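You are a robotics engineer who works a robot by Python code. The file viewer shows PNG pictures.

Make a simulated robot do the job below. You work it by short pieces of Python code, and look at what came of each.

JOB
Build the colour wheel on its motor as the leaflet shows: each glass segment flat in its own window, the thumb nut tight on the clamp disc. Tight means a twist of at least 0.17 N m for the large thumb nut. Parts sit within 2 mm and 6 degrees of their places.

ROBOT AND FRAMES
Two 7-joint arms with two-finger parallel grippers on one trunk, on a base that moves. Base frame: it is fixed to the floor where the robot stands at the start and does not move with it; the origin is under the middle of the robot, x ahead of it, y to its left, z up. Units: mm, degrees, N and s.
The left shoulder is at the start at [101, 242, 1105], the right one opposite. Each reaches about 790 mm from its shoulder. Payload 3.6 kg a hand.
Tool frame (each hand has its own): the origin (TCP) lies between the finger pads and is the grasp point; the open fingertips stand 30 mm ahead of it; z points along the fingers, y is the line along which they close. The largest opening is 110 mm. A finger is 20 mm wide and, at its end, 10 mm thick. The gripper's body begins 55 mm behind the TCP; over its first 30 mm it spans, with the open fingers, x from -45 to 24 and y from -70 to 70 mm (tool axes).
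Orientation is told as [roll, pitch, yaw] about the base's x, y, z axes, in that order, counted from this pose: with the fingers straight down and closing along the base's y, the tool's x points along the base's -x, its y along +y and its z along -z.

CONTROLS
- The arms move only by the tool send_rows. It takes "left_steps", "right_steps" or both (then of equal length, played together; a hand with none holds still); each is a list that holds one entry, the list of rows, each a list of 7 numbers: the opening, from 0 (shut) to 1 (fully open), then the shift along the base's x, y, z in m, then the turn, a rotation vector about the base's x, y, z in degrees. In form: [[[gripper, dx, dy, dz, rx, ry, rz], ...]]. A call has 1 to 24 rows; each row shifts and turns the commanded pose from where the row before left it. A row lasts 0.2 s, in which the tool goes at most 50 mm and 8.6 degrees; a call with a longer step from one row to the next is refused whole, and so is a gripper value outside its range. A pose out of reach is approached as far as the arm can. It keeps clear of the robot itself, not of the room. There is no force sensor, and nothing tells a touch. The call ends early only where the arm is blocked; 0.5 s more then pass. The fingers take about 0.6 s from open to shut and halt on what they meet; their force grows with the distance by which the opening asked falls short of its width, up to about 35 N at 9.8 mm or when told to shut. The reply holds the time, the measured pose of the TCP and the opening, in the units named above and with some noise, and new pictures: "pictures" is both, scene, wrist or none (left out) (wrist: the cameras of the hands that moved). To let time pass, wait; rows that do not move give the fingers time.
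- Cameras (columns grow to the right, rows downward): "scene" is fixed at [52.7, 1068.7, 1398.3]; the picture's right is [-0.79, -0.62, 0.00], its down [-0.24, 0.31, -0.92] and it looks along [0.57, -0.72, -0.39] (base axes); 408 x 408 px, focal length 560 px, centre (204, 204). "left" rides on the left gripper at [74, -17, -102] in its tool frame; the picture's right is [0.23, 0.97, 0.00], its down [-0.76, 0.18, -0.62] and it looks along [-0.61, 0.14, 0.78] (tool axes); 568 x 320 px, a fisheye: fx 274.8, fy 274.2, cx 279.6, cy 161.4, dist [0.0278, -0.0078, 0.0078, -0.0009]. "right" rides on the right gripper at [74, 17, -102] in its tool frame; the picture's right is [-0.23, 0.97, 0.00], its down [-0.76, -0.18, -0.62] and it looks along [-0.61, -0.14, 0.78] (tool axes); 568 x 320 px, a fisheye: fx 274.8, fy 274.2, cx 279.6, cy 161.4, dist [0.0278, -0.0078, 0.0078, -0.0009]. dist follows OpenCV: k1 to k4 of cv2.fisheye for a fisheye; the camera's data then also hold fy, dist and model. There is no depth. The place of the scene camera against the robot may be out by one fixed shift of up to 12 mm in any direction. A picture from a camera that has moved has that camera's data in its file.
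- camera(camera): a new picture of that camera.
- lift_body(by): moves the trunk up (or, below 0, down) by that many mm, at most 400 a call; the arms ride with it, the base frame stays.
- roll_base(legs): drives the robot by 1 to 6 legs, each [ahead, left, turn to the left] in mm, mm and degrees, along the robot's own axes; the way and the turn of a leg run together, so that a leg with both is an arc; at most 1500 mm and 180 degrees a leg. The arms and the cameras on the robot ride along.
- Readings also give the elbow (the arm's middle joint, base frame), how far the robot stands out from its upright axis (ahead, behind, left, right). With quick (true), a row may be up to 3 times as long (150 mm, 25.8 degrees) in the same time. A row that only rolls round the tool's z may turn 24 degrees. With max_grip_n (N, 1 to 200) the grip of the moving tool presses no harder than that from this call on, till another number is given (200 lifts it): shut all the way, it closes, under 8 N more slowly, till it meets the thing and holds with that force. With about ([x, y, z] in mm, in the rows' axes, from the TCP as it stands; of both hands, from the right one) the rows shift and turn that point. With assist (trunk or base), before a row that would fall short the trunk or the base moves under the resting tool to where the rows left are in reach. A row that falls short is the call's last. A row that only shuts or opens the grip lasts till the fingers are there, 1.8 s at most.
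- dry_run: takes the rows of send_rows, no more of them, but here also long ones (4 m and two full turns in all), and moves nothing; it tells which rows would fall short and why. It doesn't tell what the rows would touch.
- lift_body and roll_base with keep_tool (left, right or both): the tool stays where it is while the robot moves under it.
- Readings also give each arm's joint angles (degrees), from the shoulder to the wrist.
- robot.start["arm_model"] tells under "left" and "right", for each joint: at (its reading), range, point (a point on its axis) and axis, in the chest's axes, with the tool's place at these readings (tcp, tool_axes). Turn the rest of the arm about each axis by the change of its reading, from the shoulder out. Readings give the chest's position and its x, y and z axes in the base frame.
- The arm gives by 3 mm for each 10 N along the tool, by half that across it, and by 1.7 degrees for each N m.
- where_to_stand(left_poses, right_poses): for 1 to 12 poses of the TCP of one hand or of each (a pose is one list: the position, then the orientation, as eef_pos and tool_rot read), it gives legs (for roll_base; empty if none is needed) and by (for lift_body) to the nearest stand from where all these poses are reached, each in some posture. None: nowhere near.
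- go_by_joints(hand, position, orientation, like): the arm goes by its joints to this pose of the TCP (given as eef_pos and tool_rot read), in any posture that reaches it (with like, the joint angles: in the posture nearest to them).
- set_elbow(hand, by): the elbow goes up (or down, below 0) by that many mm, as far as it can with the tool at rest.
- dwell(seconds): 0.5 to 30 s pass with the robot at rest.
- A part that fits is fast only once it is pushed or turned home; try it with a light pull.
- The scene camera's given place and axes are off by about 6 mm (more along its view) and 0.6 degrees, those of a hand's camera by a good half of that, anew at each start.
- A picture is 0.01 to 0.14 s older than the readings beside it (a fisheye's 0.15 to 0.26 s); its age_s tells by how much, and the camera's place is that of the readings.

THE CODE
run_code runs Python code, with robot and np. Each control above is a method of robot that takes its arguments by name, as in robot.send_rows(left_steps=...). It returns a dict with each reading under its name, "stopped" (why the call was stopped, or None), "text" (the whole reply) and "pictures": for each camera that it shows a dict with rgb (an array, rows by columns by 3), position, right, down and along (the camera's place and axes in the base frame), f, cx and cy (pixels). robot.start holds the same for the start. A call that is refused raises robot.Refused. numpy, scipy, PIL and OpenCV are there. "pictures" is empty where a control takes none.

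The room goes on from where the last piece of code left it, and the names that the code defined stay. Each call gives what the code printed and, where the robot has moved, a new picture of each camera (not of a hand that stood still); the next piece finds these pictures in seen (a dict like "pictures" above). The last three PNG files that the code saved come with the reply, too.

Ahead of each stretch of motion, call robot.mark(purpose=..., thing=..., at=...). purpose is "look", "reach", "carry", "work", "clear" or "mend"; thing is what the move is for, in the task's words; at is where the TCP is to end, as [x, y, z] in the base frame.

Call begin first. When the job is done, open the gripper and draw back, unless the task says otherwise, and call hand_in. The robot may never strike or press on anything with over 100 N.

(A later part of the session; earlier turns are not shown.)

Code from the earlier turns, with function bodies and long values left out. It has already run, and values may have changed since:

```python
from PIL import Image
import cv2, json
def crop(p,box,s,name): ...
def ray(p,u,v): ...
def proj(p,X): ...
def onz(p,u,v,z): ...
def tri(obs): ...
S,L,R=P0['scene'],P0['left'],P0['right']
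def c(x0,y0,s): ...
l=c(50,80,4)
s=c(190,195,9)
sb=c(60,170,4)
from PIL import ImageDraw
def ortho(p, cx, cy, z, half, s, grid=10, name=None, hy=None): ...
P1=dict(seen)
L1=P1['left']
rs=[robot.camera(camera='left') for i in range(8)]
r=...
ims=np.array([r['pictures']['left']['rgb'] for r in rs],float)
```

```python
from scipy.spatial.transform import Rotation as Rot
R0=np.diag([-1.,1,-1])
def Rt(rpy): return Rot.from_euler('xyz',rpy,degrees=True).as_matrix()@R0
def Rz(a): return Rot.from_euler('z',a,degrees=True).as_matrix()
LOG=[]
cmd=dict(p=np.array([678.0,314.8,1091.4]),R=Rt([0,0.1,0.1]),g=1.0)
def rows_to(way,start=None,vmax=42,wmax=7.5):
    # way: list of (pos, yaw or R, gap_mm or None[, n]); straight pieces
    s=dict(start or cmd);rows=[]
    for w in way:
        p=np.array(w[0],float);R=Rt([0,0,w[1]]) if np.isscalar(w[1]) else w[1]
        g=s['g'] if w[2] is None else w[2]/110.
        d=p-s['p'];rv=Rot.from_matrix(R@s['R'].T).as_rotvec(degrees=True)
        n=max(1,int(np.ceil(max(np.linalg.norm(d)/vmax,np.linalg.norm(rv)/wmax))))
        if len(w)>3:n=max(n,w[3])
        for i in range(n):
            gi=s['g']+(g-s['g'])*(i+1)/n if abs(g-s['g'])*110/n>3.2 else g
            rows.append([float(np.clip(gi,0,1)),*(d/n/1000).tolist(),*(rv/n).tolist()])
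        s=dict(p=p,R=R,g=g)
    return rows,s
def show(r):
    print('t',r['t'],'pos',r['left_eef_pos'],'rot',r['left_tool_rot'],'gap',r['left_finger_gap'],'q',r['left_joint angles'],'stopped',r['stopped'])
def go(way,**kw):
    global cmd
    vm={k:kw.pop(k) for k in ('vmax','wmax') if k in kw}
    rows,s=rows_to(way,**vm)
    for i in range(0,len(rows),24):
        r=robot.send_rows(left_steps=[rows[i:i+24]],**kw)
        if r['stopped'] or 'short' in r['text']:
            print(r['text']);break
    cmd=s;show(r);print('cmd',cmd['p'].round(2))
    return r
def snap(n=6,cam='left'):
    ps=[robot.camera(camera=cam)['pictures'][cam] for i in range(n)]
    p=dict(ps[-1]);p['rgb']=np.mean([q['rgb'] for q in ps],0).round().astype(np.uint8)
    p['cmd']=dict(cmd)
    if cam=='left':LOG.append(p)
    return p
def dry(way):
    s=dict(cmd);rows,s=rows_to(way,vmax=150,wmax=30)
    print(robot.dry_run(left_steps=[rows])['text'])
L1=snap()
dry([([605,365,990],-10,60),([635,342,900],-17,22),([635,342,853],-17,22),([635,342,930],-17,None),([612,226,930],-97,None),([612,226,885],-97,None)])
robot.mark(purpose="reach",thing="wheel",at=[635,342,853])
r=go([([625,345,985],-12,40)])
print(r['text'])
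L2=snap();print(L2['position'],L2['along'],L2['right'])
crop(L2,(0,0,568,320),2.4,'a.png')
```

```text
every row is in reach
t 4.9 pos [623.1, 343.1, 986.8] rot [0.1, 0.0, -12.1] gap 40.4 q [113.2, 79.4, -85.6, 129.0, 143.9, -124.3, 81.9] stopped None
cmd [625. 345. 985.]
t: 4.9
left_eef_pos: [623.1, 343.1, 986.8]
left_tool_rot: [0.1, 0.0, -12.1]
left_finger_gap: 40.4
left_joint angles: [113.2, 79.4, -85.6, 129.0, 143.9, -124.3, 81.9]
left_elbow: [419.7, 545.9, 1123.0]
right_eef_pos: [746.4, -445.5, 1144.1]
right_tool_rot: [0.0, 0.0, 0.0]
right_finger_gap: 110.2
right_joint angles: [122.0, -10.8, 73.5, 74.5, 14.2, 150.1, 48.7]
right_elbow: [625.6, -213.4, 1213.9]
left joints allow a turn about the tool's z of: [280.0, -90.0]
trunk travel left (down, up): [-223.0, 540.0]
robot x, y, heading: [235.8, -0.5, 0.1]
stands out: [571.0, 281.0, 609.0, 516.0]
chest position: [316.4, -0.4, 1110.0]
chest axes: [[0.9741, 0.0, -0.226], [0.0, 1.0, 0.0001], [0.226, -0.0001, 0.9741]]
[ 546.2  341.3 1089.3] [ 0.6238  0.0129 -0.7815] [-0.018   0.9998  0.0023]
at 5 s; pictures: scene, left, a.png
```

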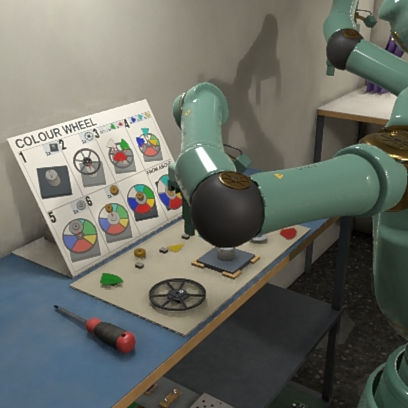

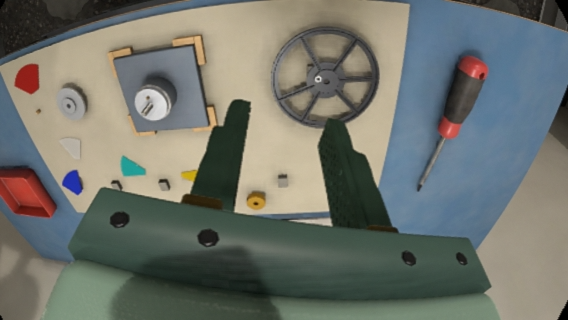

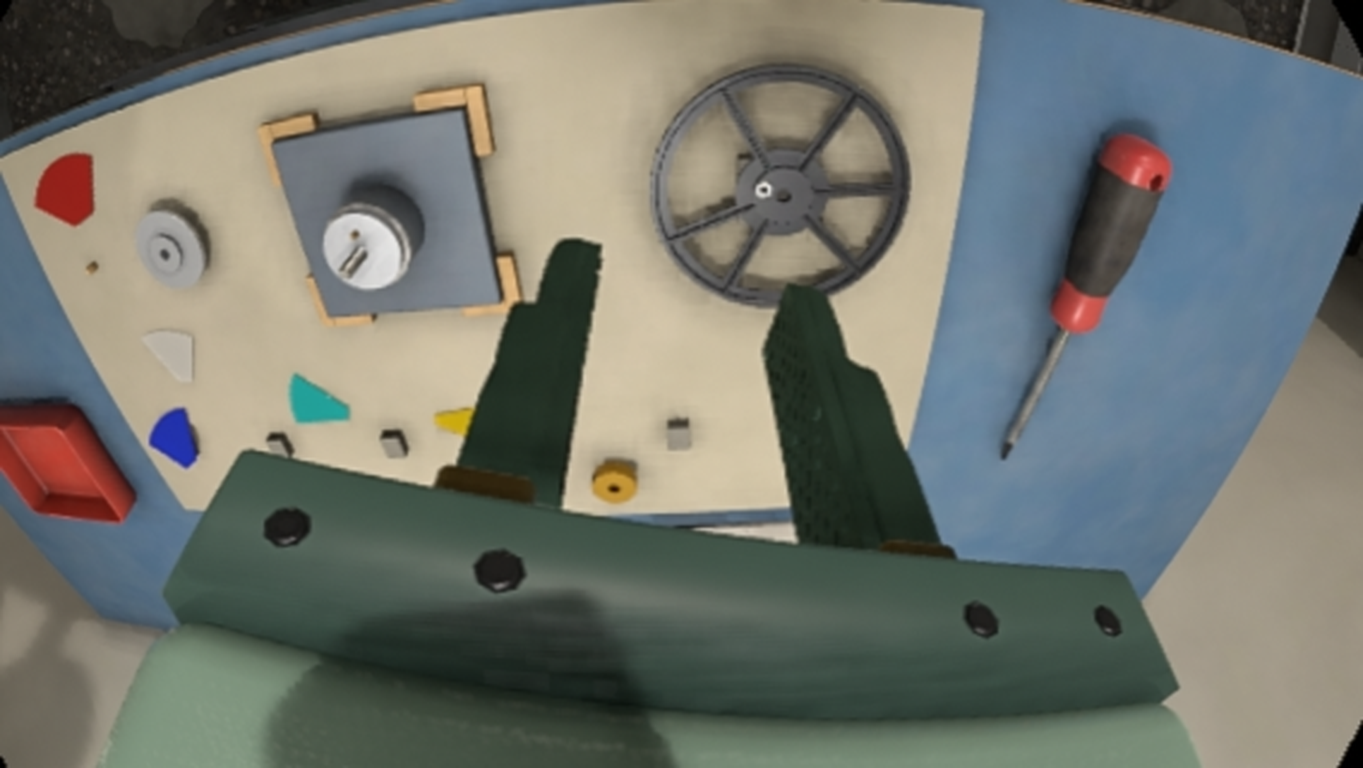

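```python
def camR(p): 
    M=np.stack([p['right'],p['down'],p['along']],1).astype(float);U,_,Vt=np.linalg.svd(M);return U@Vt
a_=np.radians(13.1);b_=np.radians(38.6)
rt=np.array([np.sin(a_),np.cos(a_),0]);al=np.array([-np.sin(b_)*np.cos(a_),np.sin(b_)*np.sin(a_),np.cos(b_)]);dn=np.cross(al,rt)
RC=np.stack([rt,dn,al],1);TC=np.array([74.,-17,-102]);print(RC.T)
for p,rp in ((L,[0,0,.1]),(L1,[0,.1,.1]),(L2,[.1,0,-12.1])):
    print(Rot.from_matrix(camR(p)@RC.T@R0).as_euler('xyz',degrees=True).round(2),rp, (p['position']-camR(p)@RC.T@TC).round(1))
def toolcam(p,RC_=None,TC_=None):
    q=dict(p);Rr=RC if RC_ is None else RC_
    q['position']=TC if TC_ is None else TC_;q['right'],q['down'],q['along']=Rr.T;return q
def over(p,box,s,name,lines=(),pts=(),gamma=1.0):
    a=(255*(p['rgb']/255.)**gamma).astype(np.uint8)
    im=Image.fromarray(a).crop(box);im=im.resize((int(im.width*s),int(im.height*s)),Image.BICUBIC);d=ImageDraw.Draw(im)
    f=lambda X:((proj(p,X)+0.5-np.array(box[:2]))*s)
    for ln in lines:
        col=(255,0,255)
        if isinstance(ln,tuple):ln,col=ln
        ln=np.asarray(ln,float)
        ln=np.concatenate([np.linspace(ln[i],ln[i+1],6) for i in range(len(ln)-1)])
        d.line([tuple(x) for x in f(ln)],fill=col,width=1)
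    for X in pts:
        u,v=f(X);d.line([(u-5,v),(u+5,v)],fill=(255,0,0));d.line([(u,v-5),(u,v+5)],fill=(255,0,0))
    im.save(name)
def fing(g):
    o=[]
    for sg in (-1,1):
        y=sg*g/2;y2=sg*(g/2+10)
        o+= [[[10,y,-30],[10,y,30],[-10,y,30],[-10,y,-30]],[[10,y,30],[10,y2,30],[10,y2,0]]]
    return o
over(toolcam(L2),(180,80,400,230),6,'a.png',fing(40.2),gamma=.6)
over(toolcam(L1),(80,70,480,240),3.4,'b.png',fing(110.2),gamma=.6)
crop(L2,(90,15,390,140),4.5,'c.png')
```

```text
[[ 0.22665131  0.97397597  0.        ]
 [-0.76118216  0.17713264 -0.6238796 ]
 [-0.60764373  0.14140313  0.78152047]]
[-0.06  0.02  0.03] [0, 0, 0.1] [ 441.3  315.2 1090.9]
[-0.04  0.19  0.09] [0, 0.1, 0.1] [ 677.1  313.6 1091.3]
[  0.12   0.03 -12.07] [0.1, 0, -12.1] [622.1 342.7 987.3]
at 5 s; pictures: a.png, b.png, c.png
```

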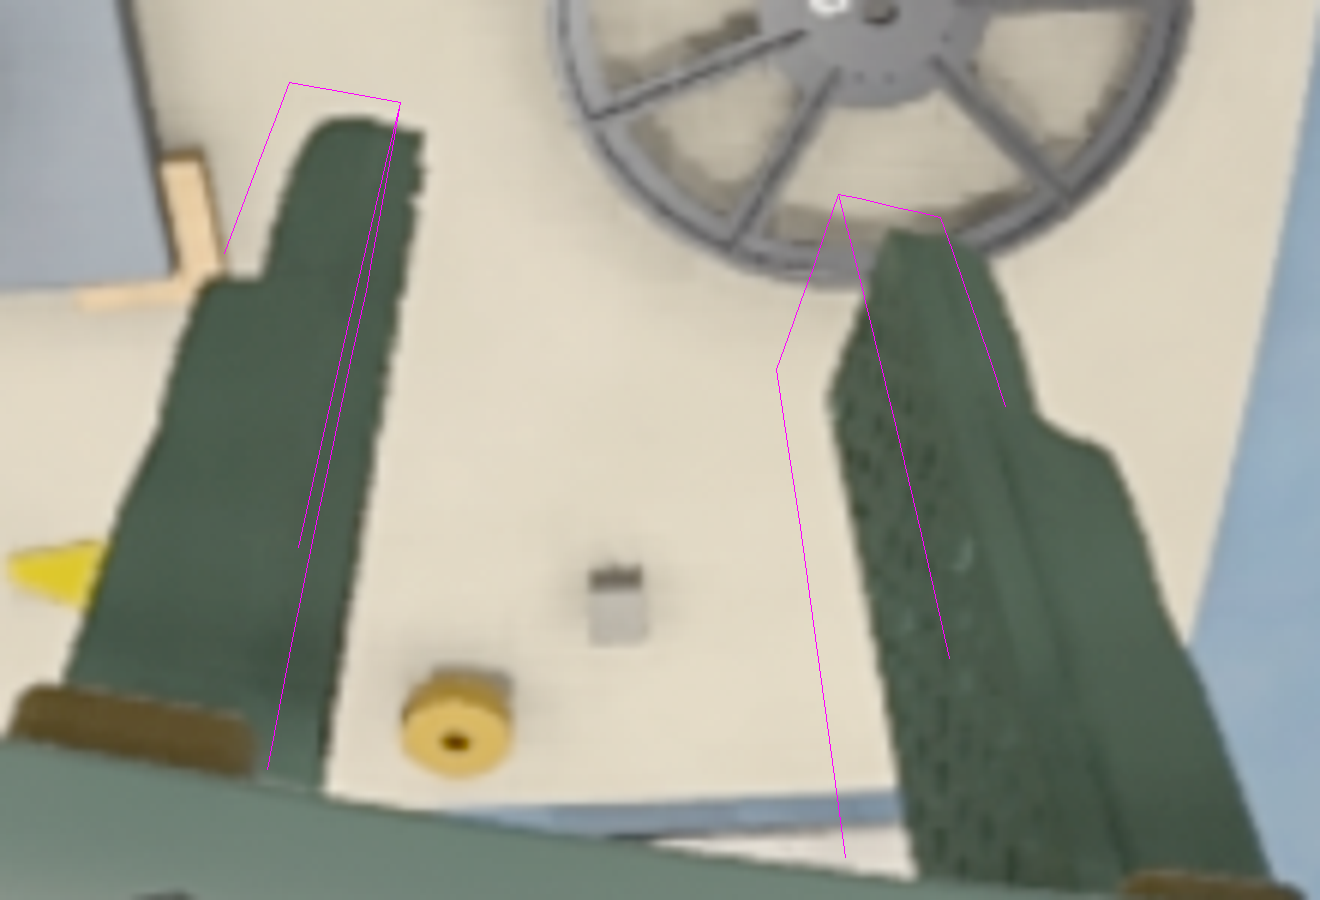

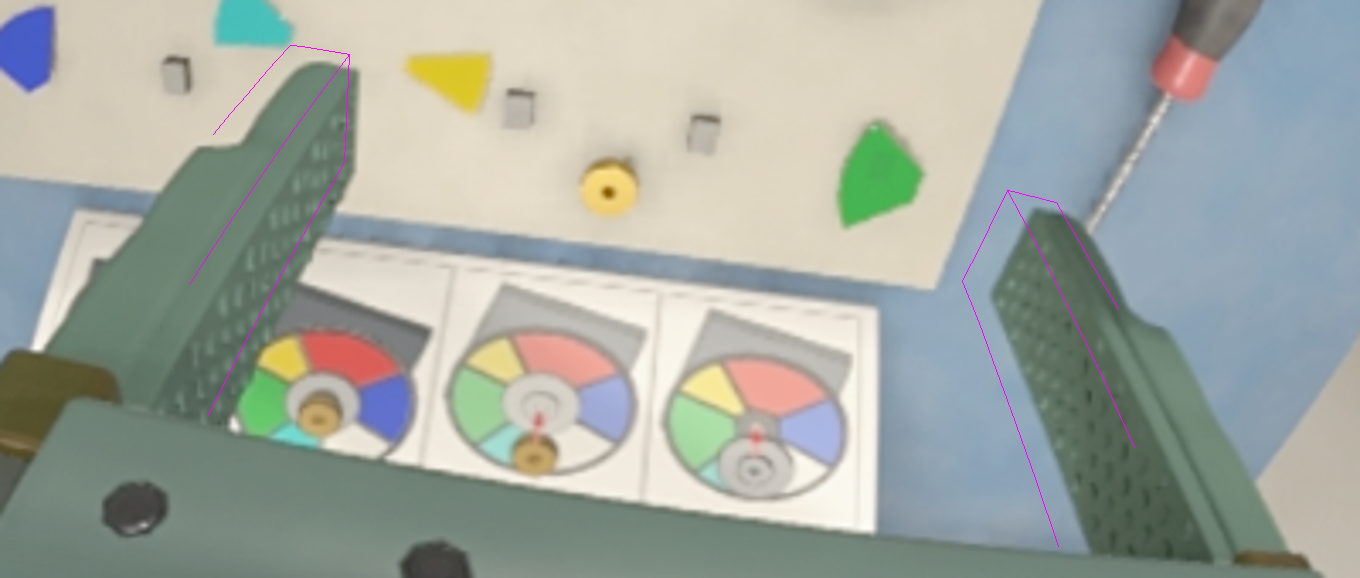

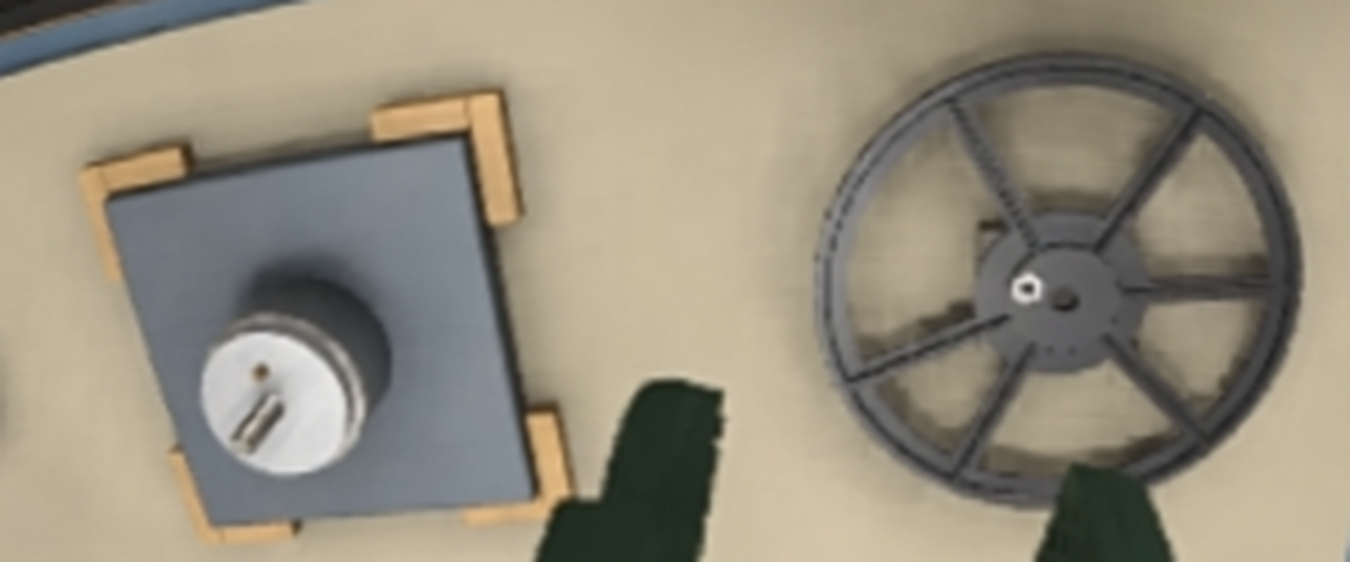

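```python
from scipy.optimize import least_squares
a=c(180,80,6);b=c(80,70,3.4)
FO=[([10,-20.1,30],a(422,133)),([10,20.1,30],a(890,230)),([-10,20.1,30],a(828,400)),
    ([10,-55.1,30],b(357,71)),([-10,-55.1,30],b(353,172)),([10,55.1,30],b(1035,208)),([-10,55.1,30],b(991,294))]
def fres(x):
    q=toolcam(L1,Rot.from_rotvec(x[3:6],degrees=True).as_matrix()@RC,TC+x[:3])
    return np.concatenate([(proj(q,[f[0] for f in FO])-np.array([f[1] for f in FO])).ravel()/.5,x[:3]/3.5,x[3:6]/.35])
s_=least_squares(fres,np.zeros(6));print(s_.x.round(2),(s_.fun[:14]*.5).round(1))
crop(L2,(0,0,220,150),6,'a.png')
crop(L1,(50,0,270,120),6,'b.png')
L0=L
crop(L0,(50,85,270,215),6,'c.png')
```

```text
[-0.08 -2.65  6.58  0.07 -0.46  0.29] [ 1.6 -0.7 -0.8 -1.3 -1.6  0.2  0.2 -1.   0.1  2.   0.7 -0.5 -0.3  1.4]
at 5 s; pictures: a.png, b.png, c.png
```

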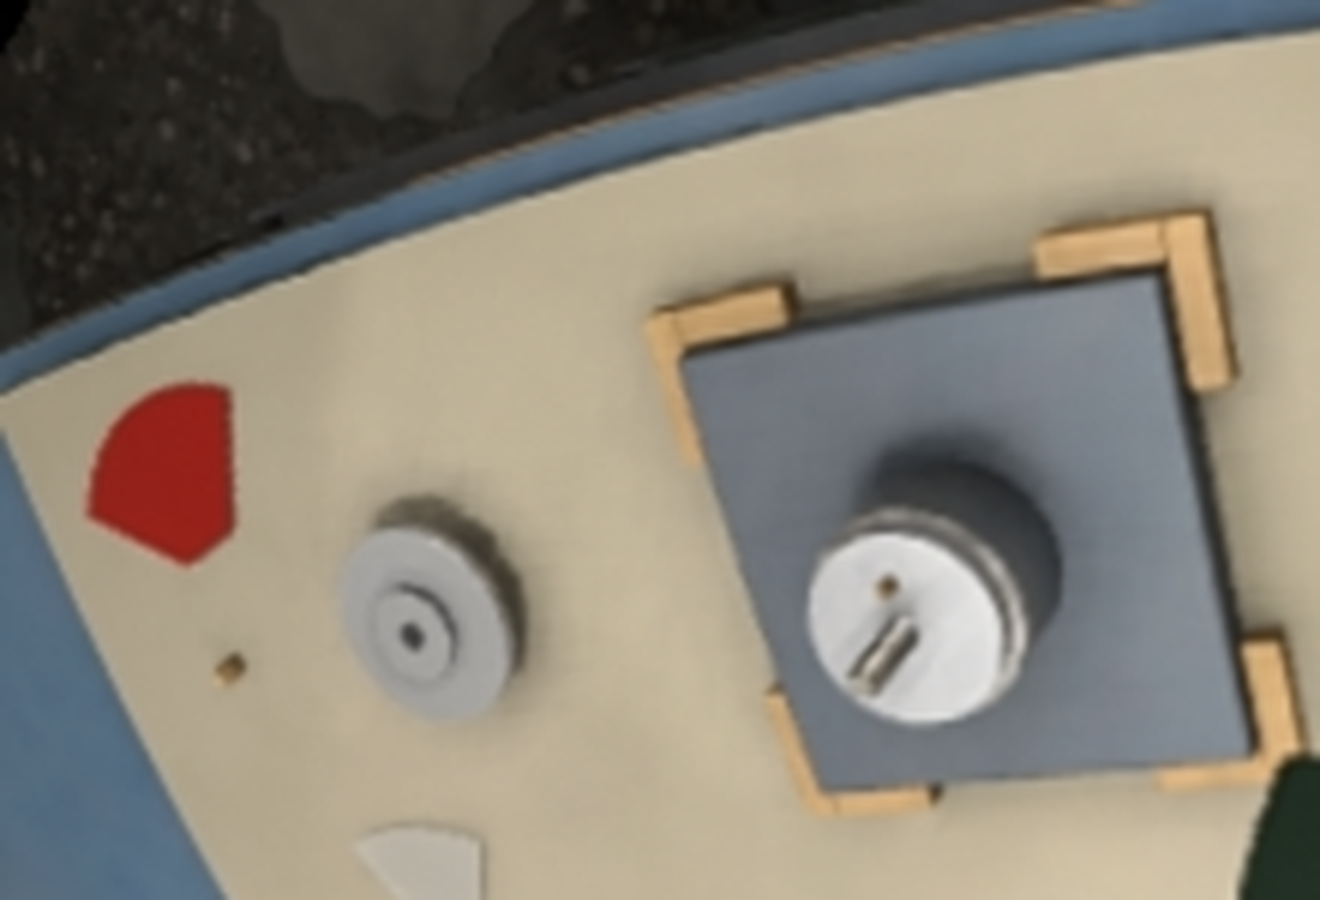

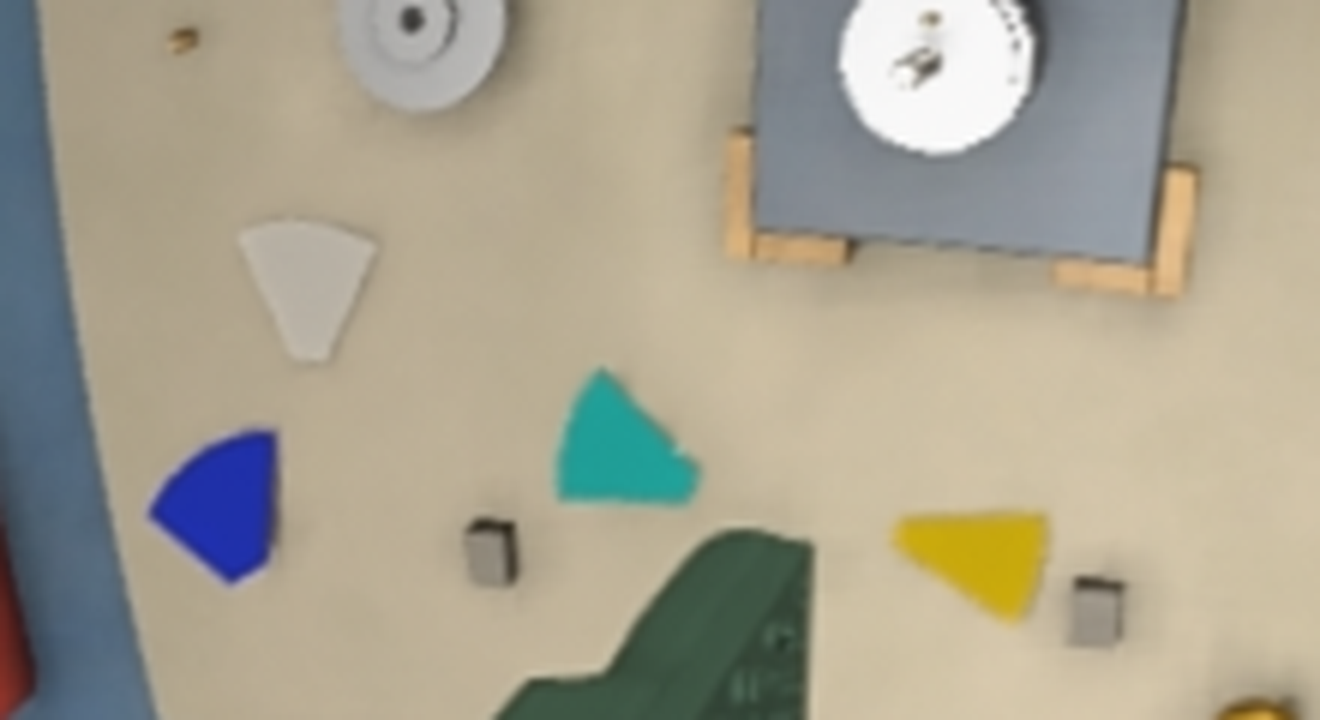

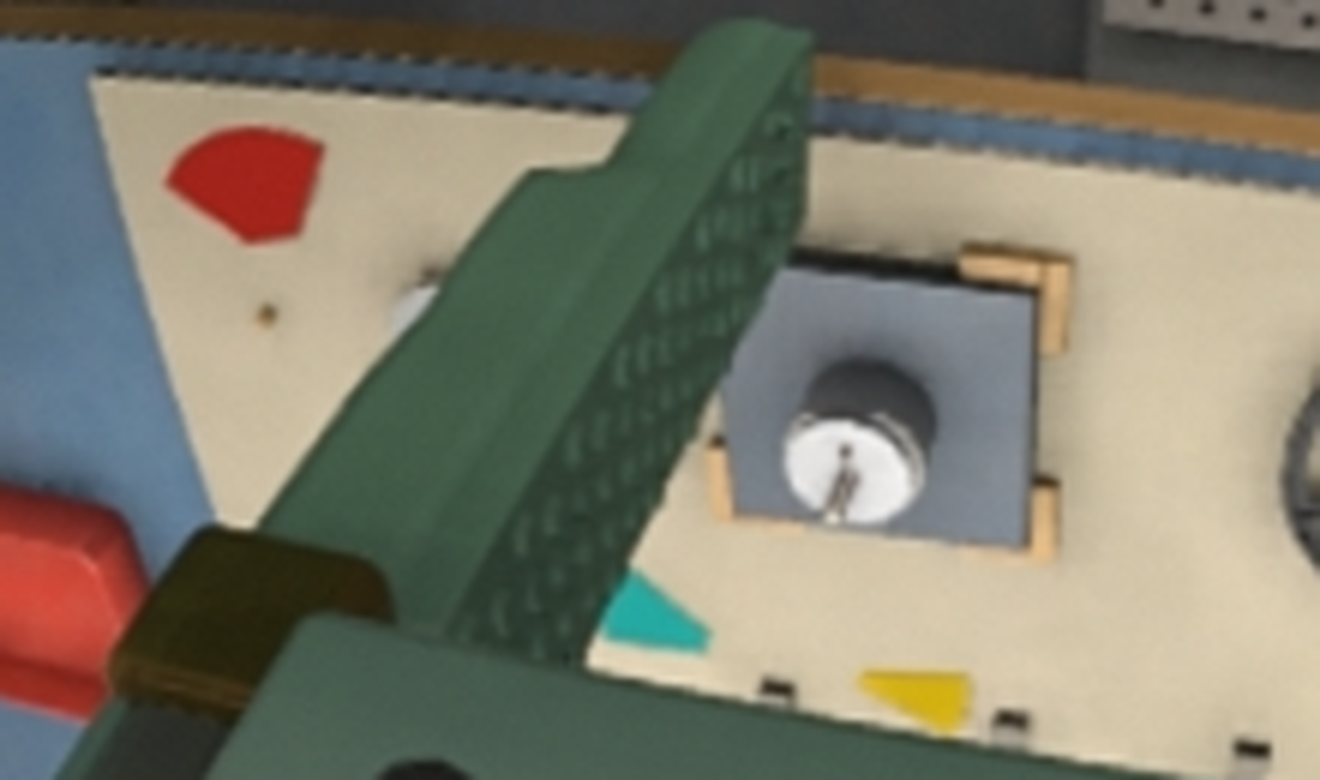

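```python
import time
from scipy.ndimage import map_coordinates, gaussian_filter1d
def fres2(x):
    q=toolcam(L1,Rot.from_rotvec(x[3:6],degrees=True).as_matrix()@RC,TC+x[:3])
    X=np.array([f[0] for f in FO],float);X[:,0]*=(10+x[6])/10;X[:,1]+=np.sign(X[:,1])*x[7]
    return np.concatenate([(proj(q,X)-np.array([f[1] for f in FO])).ravel()/.5,x[:3]/3.5,x[3:6]/.35,x[6:]/1.5])
s_=least_squares(fres2,np.zeros(8));print(s_.x.round(2),(s_.fun[:14]*.5).round(1))
def rv(v): return Rot.from_rotvec(np.asarray(v,float),degrees=True).as_matrix()
def rawtool(p):
    Rr=camR(p)@RC.T; return np.array(p['position'])-Rr@TC,Rr
def mkcam(p,tp,tR,he):
    q=dict(p);q['position']=tp+tR@(TC+he[:3]);M=tR@rv(he[3:6])@RC;q['right'],q['down'],q['along']=M.T;q['tp']=tp;q['tR']=tR;return q
def cor(p,he,d=np.zeros(6)):
    tp,tR=rawtool(p);return mkcam(p,tp+d[:3],rv(d[3:6])@tR,he)
def corS(p,d):
    q=dict(p);q['position']=np.array(p['position'])+d[:3];q['right'],q['down'],q['along']=(rv(d[3:6])@camR(p)).T;return q
a2=c(0,0,6);a1=c(50,0,6);a0=c(50,85,6);w2=c(90,15,4.5);w1=c(60,0,4);f2=c(180,80,6)
OB=dict(
 A=[(0,a0(1035,295)),(2,a2(1158,276)),('S',s(388,690))],
 B=[(0,a0(1029,547)),(1,a1(1148,261)),(2,a2(1251,752)),('S',s(62,588))],
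 C=[(0,a0(735,517)),(1,a1(755,228)),(2,a2(823,790))],
 D=[(2,a2(684,360)),('S',s(585,540))],
 r1=[(0,a0(165,182)),(2,a2(86,515))],r2=[(0,a0(326,146)),(2,a2(231,388))],r3=[(0,a0(248,244)),(2,a2(187,567))],
 dot=[(0,a0(267,315)),(1,a1(183,40)),(2,a2(231,668)),('S',s(735,285))],
 disc=[(1,a1(412,20)),(2,a2(413,636)),('S',s(610,354))],
 pin=[(0,a0(846,453)),(1,a1(932,18)),(2,a2(887,586)),('S',s(358,460))],
 top=[(0,a0(833,517)),(1,a1(905,74)),(2,a2(862,683)),('S',s(328,391))],
 wm=[(0,l(966,340)),(1,w1(1108,97)),(2,w2(1027,289)),('S',sb(486,485))],
 wc=[(1,w1(1132,111)),(2,w2(1066,300))],
 nut=[(1,w1(796,507)),(2,f2(456,741)),('S',sb(319,320))],
 mc=[(0,l(1220,198)),(2,(983/2.4-.5,11/2.4-.5)),('S',sb(500,660))],
 w1=[(1,a1(238,236)),(2,a2(354,846))],w2=[(1,a1(379,242)),(2,a2(483,842))],
)
V=[L0,L1,L2];names=list(OB)
X0=np.array([tri([((S if v=='S' else V[v]),*uv) for v,uv in OB[n]])[0] for n in names])
def bres(x):
    he=x[:8];cams={i:cor(V[i],he,x[8+6*i:14+6*i]) for i in range(3)};cams['S']=corS(S,x[26:32]);X=x[32:].reshape(-1,3)
    o=[fres2(he)]
    for i in range(3):o+=[x[8+6*i:11+6*i]/1.0,x[11+6*i:14+6*i]/.1]
    o+=[x[26:29]/9,x[29:32]/.6]
    for j,n in enumerate(names):
        for v,uv in OB[n]:o.append((proj(cams[v],X[j])-uv)/.4)
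    return np.concatenate(o)
sb_=least_squares(bres,np.concatenate([np.zeros(32),X0.ravel()]),loss='soft_l1')
x=sb_.x;print('he',x[:8].round(2));print(x[8:32].reshape(-1,6).round(2))
for n,X in zip(names,x[32:].reshape(-1,3)):print(n,X.round(1))
print(np.abs(sb_.fun[22+24:]).mean()*.4,np.abs(sb_.fun[46:]).max()*.4)
HE=x[:6].copy();dS=x[26:32].copy();DV=x[8:26].reshape(-1,6).copy()
```

```text
[ 0.37 -3.36  2.89  0.01  0.04  0.15 -0.54  1.27] [-0.1 -0.1  0.  -0.1 -0.  -0.8  0.1 -0.2 -0.   0.5 -0.1  0.4  0.   0.3]
he [ 0.15 -3.42  2.88 -0.04  0.11  0.18 -0.59  1.24]
[[-0.05 -0.23  0.32 -0.04  0.01 -0.02]
 [-1.05  0.17  0.28  0.01  0.03 -0.01]
 [ 1.28  0.11 -0.71  0.03 -0.04  0.02]
 [-1.17 -5.3   0.83 -0.19  0.25 -0.02]]
A [608.5 258.7 835.6]
B [697.  264.1 834.3]
C [702.2 176.5 837.6]
D [614.8 169.8 834.6]
r1 [626.1 -14.5 827.5]
r2 [606.3  46.3 824.8]
r3 [643.4  13.7 826.8]
dot [669.   15.8 827.4]
disc [661.1  89.1 838.4]
pin [647.3 216.7 864.5]
top [656.4 216.8 879.6]
wm [643.1 377.2 835.4]
wc [645.2 386.  835.6]
nut [815.7 310.9 837.4]
mc [561.9 463.2 821.7]
w1 [719.3  30.3 826.2]
w2 [718.1  74.6 827.8]
0.12428358478211719 0.8032584799437927
at 5 s; pictures: none, as the robot has not moved
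```

```python
cmd['p']=cmd['p']+[-1.7,-1.6,0.9]
r=go([([630.3,337.2,888],-17,22)])
L3=snap();print(rawtool(L3)[0])
crop(L3,(0,0,568,320),2.4,'a.png')
crop(L3,(240,20,460,200),5.5,'b.png')
```

```text
t 6.1 pos [629.6, 338.7, 886.9] rot [-0.1, 0.0, -17.1] gap 22.3 q [96.6, 79.0, -88.9, 129.4, 118.8, -104.8, 66.5] stopped None
cmd [630.3 337.2 888. ]
[630.02527153 338.62455527 886.75628409]
at 6 s; pictures: scene, left, a.png, b.png
```

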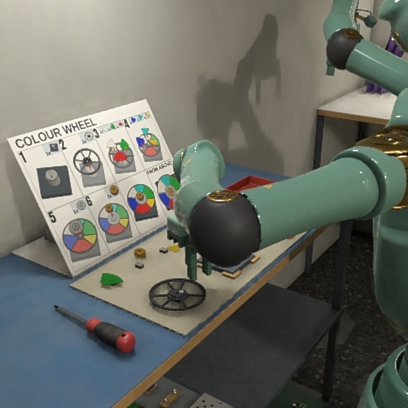

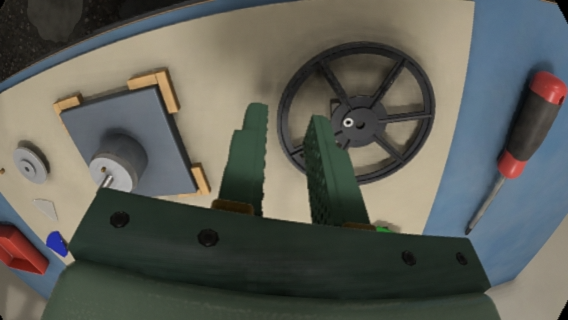

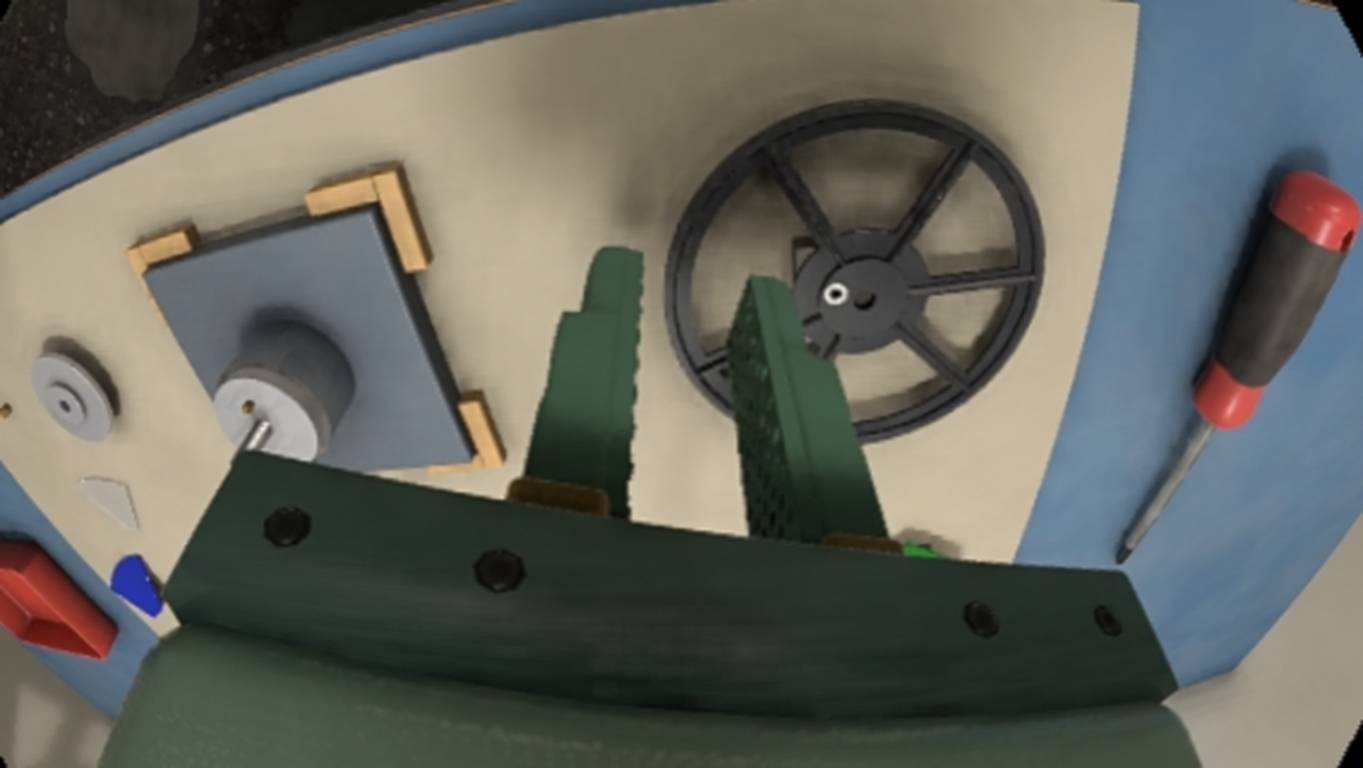

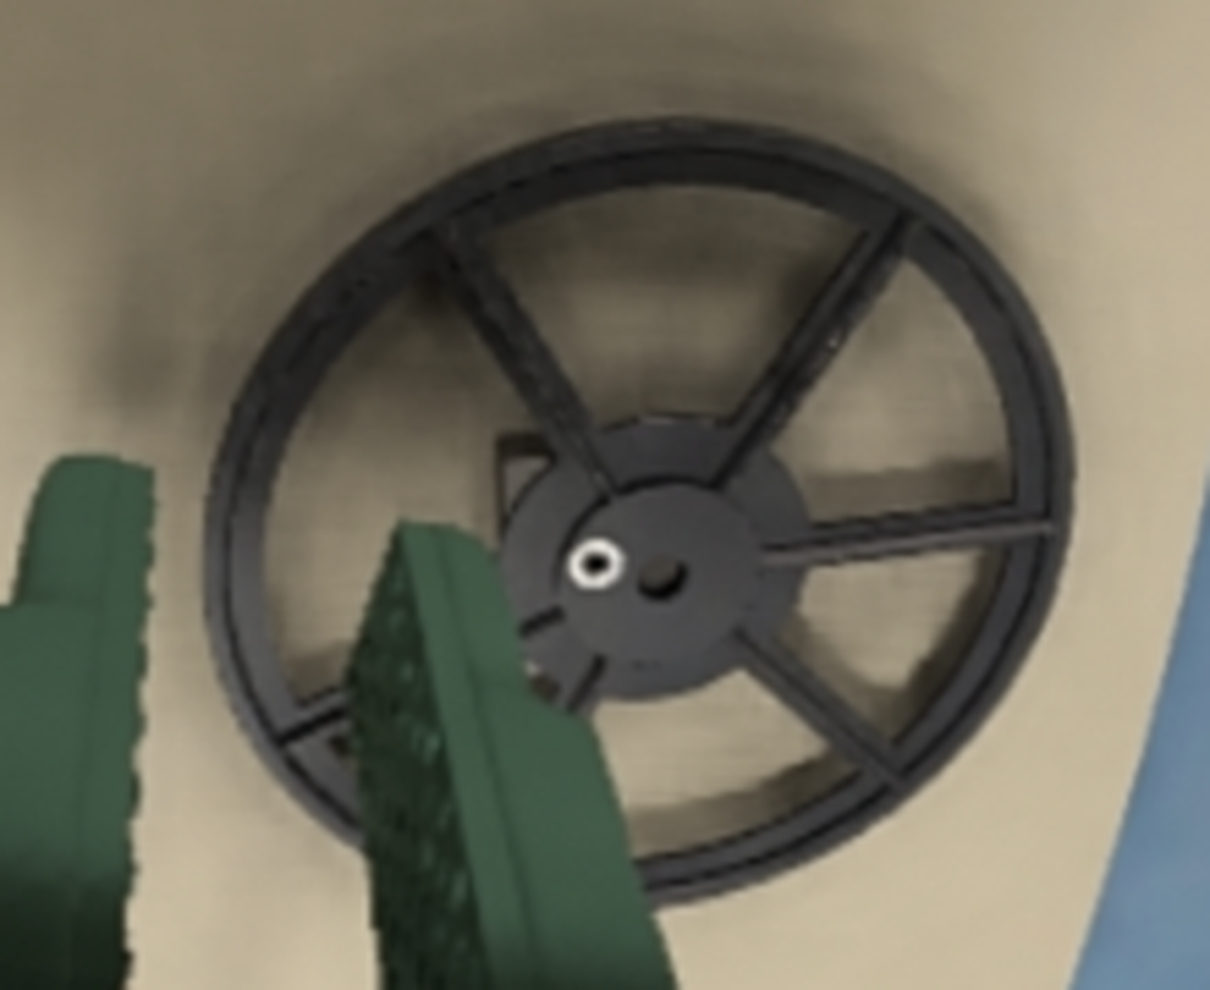

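```python
def gmask(p,gap,dil=2):
    q=toolcam(p,rv(HE[3:6])@RC,TC+HE[:3]);m=np.zeros((320,568),np.uint8)
    cv2.fillPoly(m,[np.array([(99,185),(180,198),(213,199),(263,214),(343,224),(420,230),(471,236),(494,288),(500,320),(50,320),(60,260)],np.int32)],1)
    for sg in(-1,1):
        for (t0,t1,z0,z1,w) in((0,11.5,8,30,10),(0,18,-45,12,10),(0,24,-55,-20,10)):
            B=np.array([[x,sg*(gap/2+y),z] for x in(-w,w) for y in(t0,t1) for z in np.linspace(z0,z1,5)])
            cv2.fillConvexPoly(m,cv2.convexHull(proj(q,B).round().astype(np.int32)),1)
    m[:2]=1;m[-2:]=1;m[:,:2]=1;m[:,-2:]=1
    return cv2.dilate(m,np.ones((2*dil+1,2*dil+1),np.uint8))>0
def circ(r,n=72,a0=0,a1=360,sg=1):
    a=np.radians(np.linspace(a0,a1,n,endpoint=(a1-a0)<360));u=np.stack([np.cos(a),np.sin(a),0*a],1);return r*u,sg*u
def seg(A,B,n=20,m=0.06):
    # outward normal is to the right of A->B (counter-clockwise outline)
    A=np.array([*A[:2],0.]);B=np.array([*B[:2],0.]);t=np.linspace(m,1-m,n)[:,None];d=(B-A)/np.linalg.norm(B-A)
    return A+(B-A)*t,np.tile([d[1],-d[0],0],(n,1))
def cat(*a): return np.concatenate([x[0] for x in a]),np.concatenate([x[1] for x in a])
def rect(a,b,n=20): return cat(seg((a,-b),(a,b),n),seg((a,b),(-a,b),n),seg((-a,b),(-a,-b),n),seg((-a,-b),(a,-b),n))
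def place(PN,c,yaw=0,tilt=(0,0),z=0,th=0,cam=None):
    M=rv([tilt[0],tilt[1],0])@Rz(yaw);P=(PN[0]+[0,0,z])@M.T+np.asarray(c,float);N=PN[1]@M.T
    vis=None
    if cam is not None:
        vis=((np.array(cam['position'])-P)*N).sum(1)>0
        P=P-np.outer(vis*th,M[:,2])
    return P,N,np.cross(M[:,2],N),vis
LUM=lambda a:a.mean(-1)
def findedges(cam,P,N,T,ch,pol,w=2.5,mask=None,thr=3,sig=.5):
    img=ch(cam['rgb'].astype(float));uv=proj(cam,P);t=proj(cam,P+T*.1)-uv;t/=np.linalg.norm(t,axis=1)[:,None]
    n=np.stack([t[:,1],-t[:,0]],1);n*=np.sign(((proj(cam,P+N*.1)-uv)*n).sum(1))[:,None]
    ss=np.arange(-w-1.5,w+1.51,.125);G=uv[:,None,None]+ss[None,:,None,None]*n[:,None,None]+np.array([-1,0,1.])[None,None,:,None]*t[:,None,None]*.8
    pr=map_coordinates(img,[G[...,1],G[...,0]],order=3,mode='nearest').mean(2)
    d=gaussian_filter1d(pr,sig*8,axis=1,order=1)*8
    d=np.abs(d) if pol==0 else d*pol
    k=12;dd=d[:,k:-k];i=dd.argmax(1);ok=(i>0)&(i<dd.shape[1]-1)&(dd.max(1)>thr)
    j=np.arange(len(i));y0,y1,y2=d[j,i+k-1],d[j,i+k],d[j,i+k+1];off=ss[i+k]+.125*.5*(y0-y2)/np.minimum(y0-2*y1+y2,-1e-9)
    m=uv+off[:,None]*n;H,W=img.shape
    ok&=(m[:,0]>3)&(m[:,0]<W-4)&(m[:,1]>3)&(m[:,1]<H-4)
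    if mask is not None:
        for Q in (m,uv):ok&=~mask[np.clip(Q[:,1].round().astype(int),0,H-1),np.clip(Q[:,0].round().astype(int),0,W-1)]
    return ok,m,n
def fit(par,free,feats,prior=None,ws=(3,2,1.5),verbose=True,fs=.3):
    # feats(par)-> list of dict(cam,P,N,T,ch,pol,mask,use,name)
    par={k:np.array(v,float) for k,v in par.items()}
    sz=[par[k].size for k in free];ix=np.cumsum([0]+sz)
    def un(x):
        q=dict(par)
        for k,a,b in zip(free,ix[:-1],ix[1:]):q[k]=x[a:b].reshape(par[k].shape)
        return q
    x=np.concatenate([par[k].ravel() for k in free])
    for w in ws:
        F=feats(un(x));M=[]
        for f in F:
            ok,m,n=findedges(f['cam'],f['P'],f['N'],f['T'],f.get('ch',LUM),f.get('pol',0),min(w,f.get('w',9)),f.get('mask'),f.get('thr',3))
            if f.get('use') is not None:ok&=f['use']
            M.append((ok,m[ok],n[ok]))
        def res(x,split=False):
            q=un(x);o=[((proj(f['cam'],f['P'][ok])-m)*n).sum(1)/fs for f,(ok,m,n) in zip(feats(q),M)]
            if split:return o
            o=[np.sign(e)*np.sqrt(np.log1p(e*e)) for e in o]
            if prior:o.append(np.concatenate([np.ravel(z) for z in prior(q)]))
            return np.concatenate(o)
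        sol=least_squares(res,x,diff_step=None,x_scale='jac',max_nfev=40);x=sol.x
    q=un(x)
    try: sd=np.sqrt(np.diag(np.linalg.pinv(sol.jac.T@sol.jac)))
    except Exception: sd=0*x
    if verbose:
        print(' | '.join('%s n%d m%.2f s%.2f'%(f.get('name',''),len(e),np.median(e)*fs,1.48*np.median(np.abs(e-np.median(e)))*fs) for f,e in zip(F,res(x,True)) if len(e)))
        for k,a,b in zip(free,ix[:-1],ix[1:]):print(' ',k,q[k].round(2),'+-',sd[a:b].round(2))
    fit.last=(feats(q),M)
    return q
def F_(cam,pl,name,**k): return dict(cam=cam,P=pl[0],N=pl[1],T=pl[2],name=name,mask=cam.get('mask'),**k)
def showfit(rgb,box,s,name,gamma=.8):
    F,M=fit.last;a=(255*(rgb/255.)**gamma).astype(np.uint8)
    im=Image.fromarray(a).crop(box);im=im.resize((int(im.width*s),int(im.height*s)),Image.BICUBIC);d=ImageDraw.Draw(im)
    for f,(ok,m,n) in zip(F,M):
        if f['cam']['rgb'] is not rgb:continue
        for (u,v),o in zip((proj(f['cam'],f['P'])+.5-box[:2])*s,ok):d.ellipse([u-1,v-1,u+1,v+1],fill=(255,0,255) if o else (0,0,255))
        for u,v in (m+.5-box[:2])*s:d.point([(u,v),(u+1,v),(u,v+1)],fill=(0,255,0))
    im.save(name)
V=[L0,L1,L2,L3]
for p,g in zip(V,(110,110,40,22)):p['mask']=gmask(p,g)
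C3=cor(L3,HE)
for uv in [(371,207),(145,270),(468,459)]:print(onz(C3,uv[0]/2.4-.5,uv[1]/2.4-.5,835.5).round(1))
C1=cor(L1,HE,DV[1]);C0=cor(L0,HE,DV[0])
print(onz(C1,*w1(67,485),824),onz(C1,355,154,824),onz(C0,*a0(90,78),824),onz(C0,*l(1220,198),824))
ortho(C3,645,386,835.6,60,8,name='a.png')
ortho(cor(L2,HE,DV[2]),656,217,863,30,12,name='b.png',grid=5)
```

```text
[607.2 259.2 835.5]
[613.1 170.9 835.5]
[697.5 262.7 835.5]
[875.22075756 -21.60966656 824.        ] [839.93044569 480.72709993 824.        ] [595.5669728  -39.42182899 824.        ] [559.36826944 461.27452449 824.        ]
at 6 s; pictures: a.png, b.png
```

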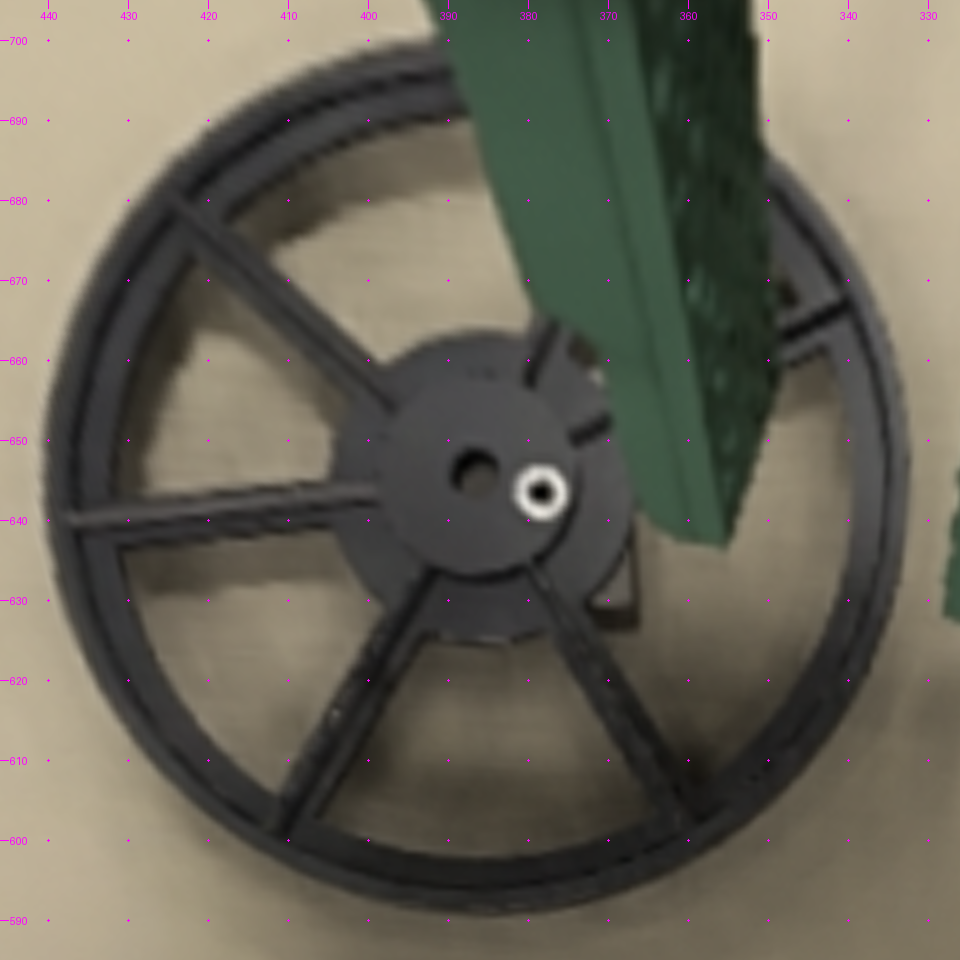

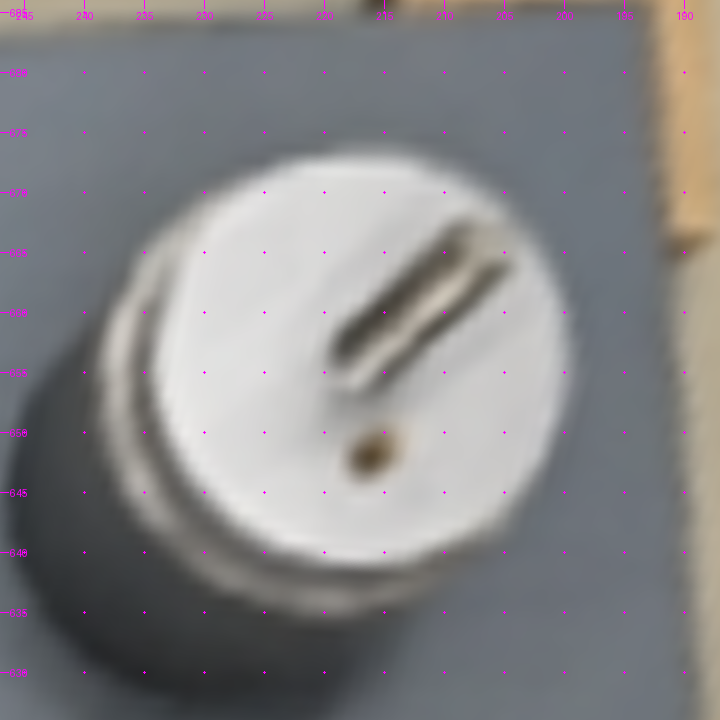

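```python
RB=lambda a:a[...,0]-a[...,2]
def world_feats(q,cam,tag,mat=True,motor=True):
    o=[]
    if mat:
        pl=place(rect(*q['matsz'],n=40),q['mat'][:3],q['mat'][3],cam=cam)
        o.append(F_(cam,pl,tag+'mat',ch=RB,pol=-1,use=~pl[3]))
    if motor:
        pl=place(rect(q['hp'],q['hp'],24),q['plate'][:3],q['plate'][3],cam=cam)
        o.append(F_(cam,pl,tag+'plF',ch=RB,pol=1,use=~pl[3]))
        o.append(F_(cam,pl,tag+'plN',pol=-1,use=pl[3]))
        pl=place(circ(q['rf'],60),[*q['plate'][:2],q['zf']],cam=cam)
        o.append(F_(cam,pl,tag+'fl',pol=-1))
    return o
def wheel_feats(q,cam,tag,key='wh'):
    w=q[key];o=[];c_=w[:3];yaw=w[3];tl=w[4:6]
    o.append(F_(cam,place(circ(q['Ro'],120),c_,yaw,tl,th=q['tw'],cam=cam),tag+'Ro',pol=1))
    sp=np.concatenate([q['spk'],[q['spk'][0]+360]])
    PN=cat(*[circ(q['Ri'],14,sp[i]+6,sp[i+1]-6,-1) for i in range(6)])
    o.append(F_(cam,place(PN,c_,yaw,tl,z=-q['dl'],th=q['tw']-q['dl'],cam=cam),tag+'Ri',pol=1))
    E=[]
    for a in sp[:6]:
        M=Rz(a);h=q['hs']
        E+=[seg(M@[21,-h,0],M@[44,-h,0],10),seg(M@[44,h,0],M@[21,h,0],10)]
    o.append(F_(cam,place(cat(*E),c_,yaw,tl,z=-q['dl'],th=q['tw']-q['dl'],cam=cam),tag+'sp',pol=1))
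    PN=circ(q['rm'],20);PN=(PN[0]+[*q['pm'],0],PN[1])
    o.append(F_(cam,place(PN,c_,yaw,tl,z=q['zm']),tag+'mk',pol=-1,thr=8))
    return o
# wheel frame: yaw 0 = pin hole along +x
y0=-105.
Q=dict(he=HE,hw=[-.59,1.24],mat=[718,220.5,823.5,4.0],matsz=[140.5,251.],plate=[655.7,217.2,835.5,3.8],hp=44.3,zf=863,rf=17.2,
 wh=[645.8,386.5,835.6,y0,0,0],Ro=54,Ri=46.5,tw=4,dl=2,hs=2.5,spk=np.array([-66,-22,48,96.5,151,211.5])-y0,rm=3.3,pm=[8.5,0],zm=0.)
for i in range(4):Q['d%d'%i]=DV[i] if i<3 else np.zeros(6)
def feats(q):
    o=[]
    for i,p in enumerate(V):
        cam=cor(p,q['he'],q['d%d'%i]);o+=world_feats(q,cam,str(i))+wheel_feats(q,cam,str(i))
    return o
def prior(q):
    o=[fres2(np.concatenate([q['he'],q['hw']])),q['wh'][4:]/.3,q['pm'][1]/.001,(q['dl']-2)/.7,(q['tw']-4)/1,q['zm']/.2]
    for i in range(len(V)):o+=[q['d%d'%i][:3]/.8,q['d%d'%i][3:]/.08]
    return o
t0=time.time()
Q=fit(Q,list(Q),feats,prior,ws=(4,2.5,1.5));print(time.time()-t0)
showfit(L3['rgb'],(20,20,460,210),3.2,'a.png');showfit(L2['rgb'],(90,15,390,140),4.5,'b.png')
```

```text
0mat n49 m-0.01 s0.11 | 0plF n29 m0.15 s0.33 | 0plN n40 m0.21 s0.18 | 0fl n60 m-0.00 s0.21 | 0Ro n120 m0.06 s0.16 | 0Ri n61 m0.05 s0.18 | 0sp n112 m0.18 s0.28 | 0mk n19 m-0.24 s0.19 | 1mat n99 m0.00 s0.12 | 1plF n37 m0.12 s0.19 | 1plN n15 m0.19 s0.08 | 1fl n29 m-0.25 s0.33 | 1Ro n83 m0.02 s0.19 | 1Ri n41 m-0.03 s0.24 | 1sp n93 m0.05 s0.22 | 1mk n20 m-0.06 s0.08 | 2mat n76 m0.01 s0.10 | 2plF n46 m-0.04 s0.09 | 2plN n45 m-0.00 s0.12 | 2fl n59 m-0.02 s0.13 | 2Ro n92 m-0.08 s0.18 | 2Ri n53 m-0.07 s0.20 | 2sp n97 m-0.08 s0.26 | 2mk n20 m-0.07 s0.20 | 3mat n50 m0.01 s0.12 | 3plF n18 m-0.22 s0.22 | 3plN n44 m-0.06 s0.10 | 3fl n31 m0.02 s0.11 | 3Ro n98 m-0.01 s0.16 | 3Ri n60 m0.03 s0.13 | 3sp n77 m-0.06 s0.16 | 3mk n20 m0.13 s0.13
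  he [-0.1  -4.08  2.86 -0.25  0.21  0.08] +- [0.49 0.29 0.8  0.06 0.07 0.12]
  hw [-0.56  1.26] +- [0.14 0.27]
  mat [731.19 223.4  826.17   3.75] +- [2.81 0.75 1.35 0.13]
  matsz [125.56 249.89] +- [2.71 0.87]
  plate [655.91 217.57 836.1    3.74] +- [0.81 0.57 1.26 0.14]
  hp 44.65 +- [0.15]
  zf 863.02 +- [1.2]
  rf 17.13 +- [0.07]
  wh [ 6.4407e+02  3.8567e+02  8.3796e+02 -1.0436e+02 -6.0000e-02 -9.0000e-02] +- [0.77 0.51 1.26 0.65 0.09 0.11]
  Ro 53.38 +- [0.18]
  Ri 46.41 +- [0.16]
  tw 4.0 +- [0.12]
  dl 2.06 +- [0.13]
  hs 2.66 +- [0.03]
  spk [ 38.81  79.56 152.07 199.99 254.31 316.22] +- [0.66 0.66 0.65 0.66 0.65 0.64]
  rm 3.26 +- [0.04]
  pm [8.35 0.  ] +- [0.09 0.  ]
  zm -0.03 +- [0.17]
  d0 [ 0.15 -0.55  0.67  0.07 -0.08 -0.09] +- [0.65 0.56 0.54 0.05 0.06 0.05]
  d1 [-1.73  0.44  0.18 -0.01 -0.07 -0.  ] +- [0.52 0.47 0.49 0.05 0.06 0.05]
  d2 [ 1.24  0.33 -0.58 -0.02 -0.08 -0.05] +- [0.43 0.43 0.42 0.04 0.05 0.04]
  d3 [ 0.34 -0.22 -0.26  0.04  0.24  0.13] +- [0.45 0.45 0.58 0.05 0.06 0.04]
62.11217379570007
at 6 s; pictures: a.png, b.png
```

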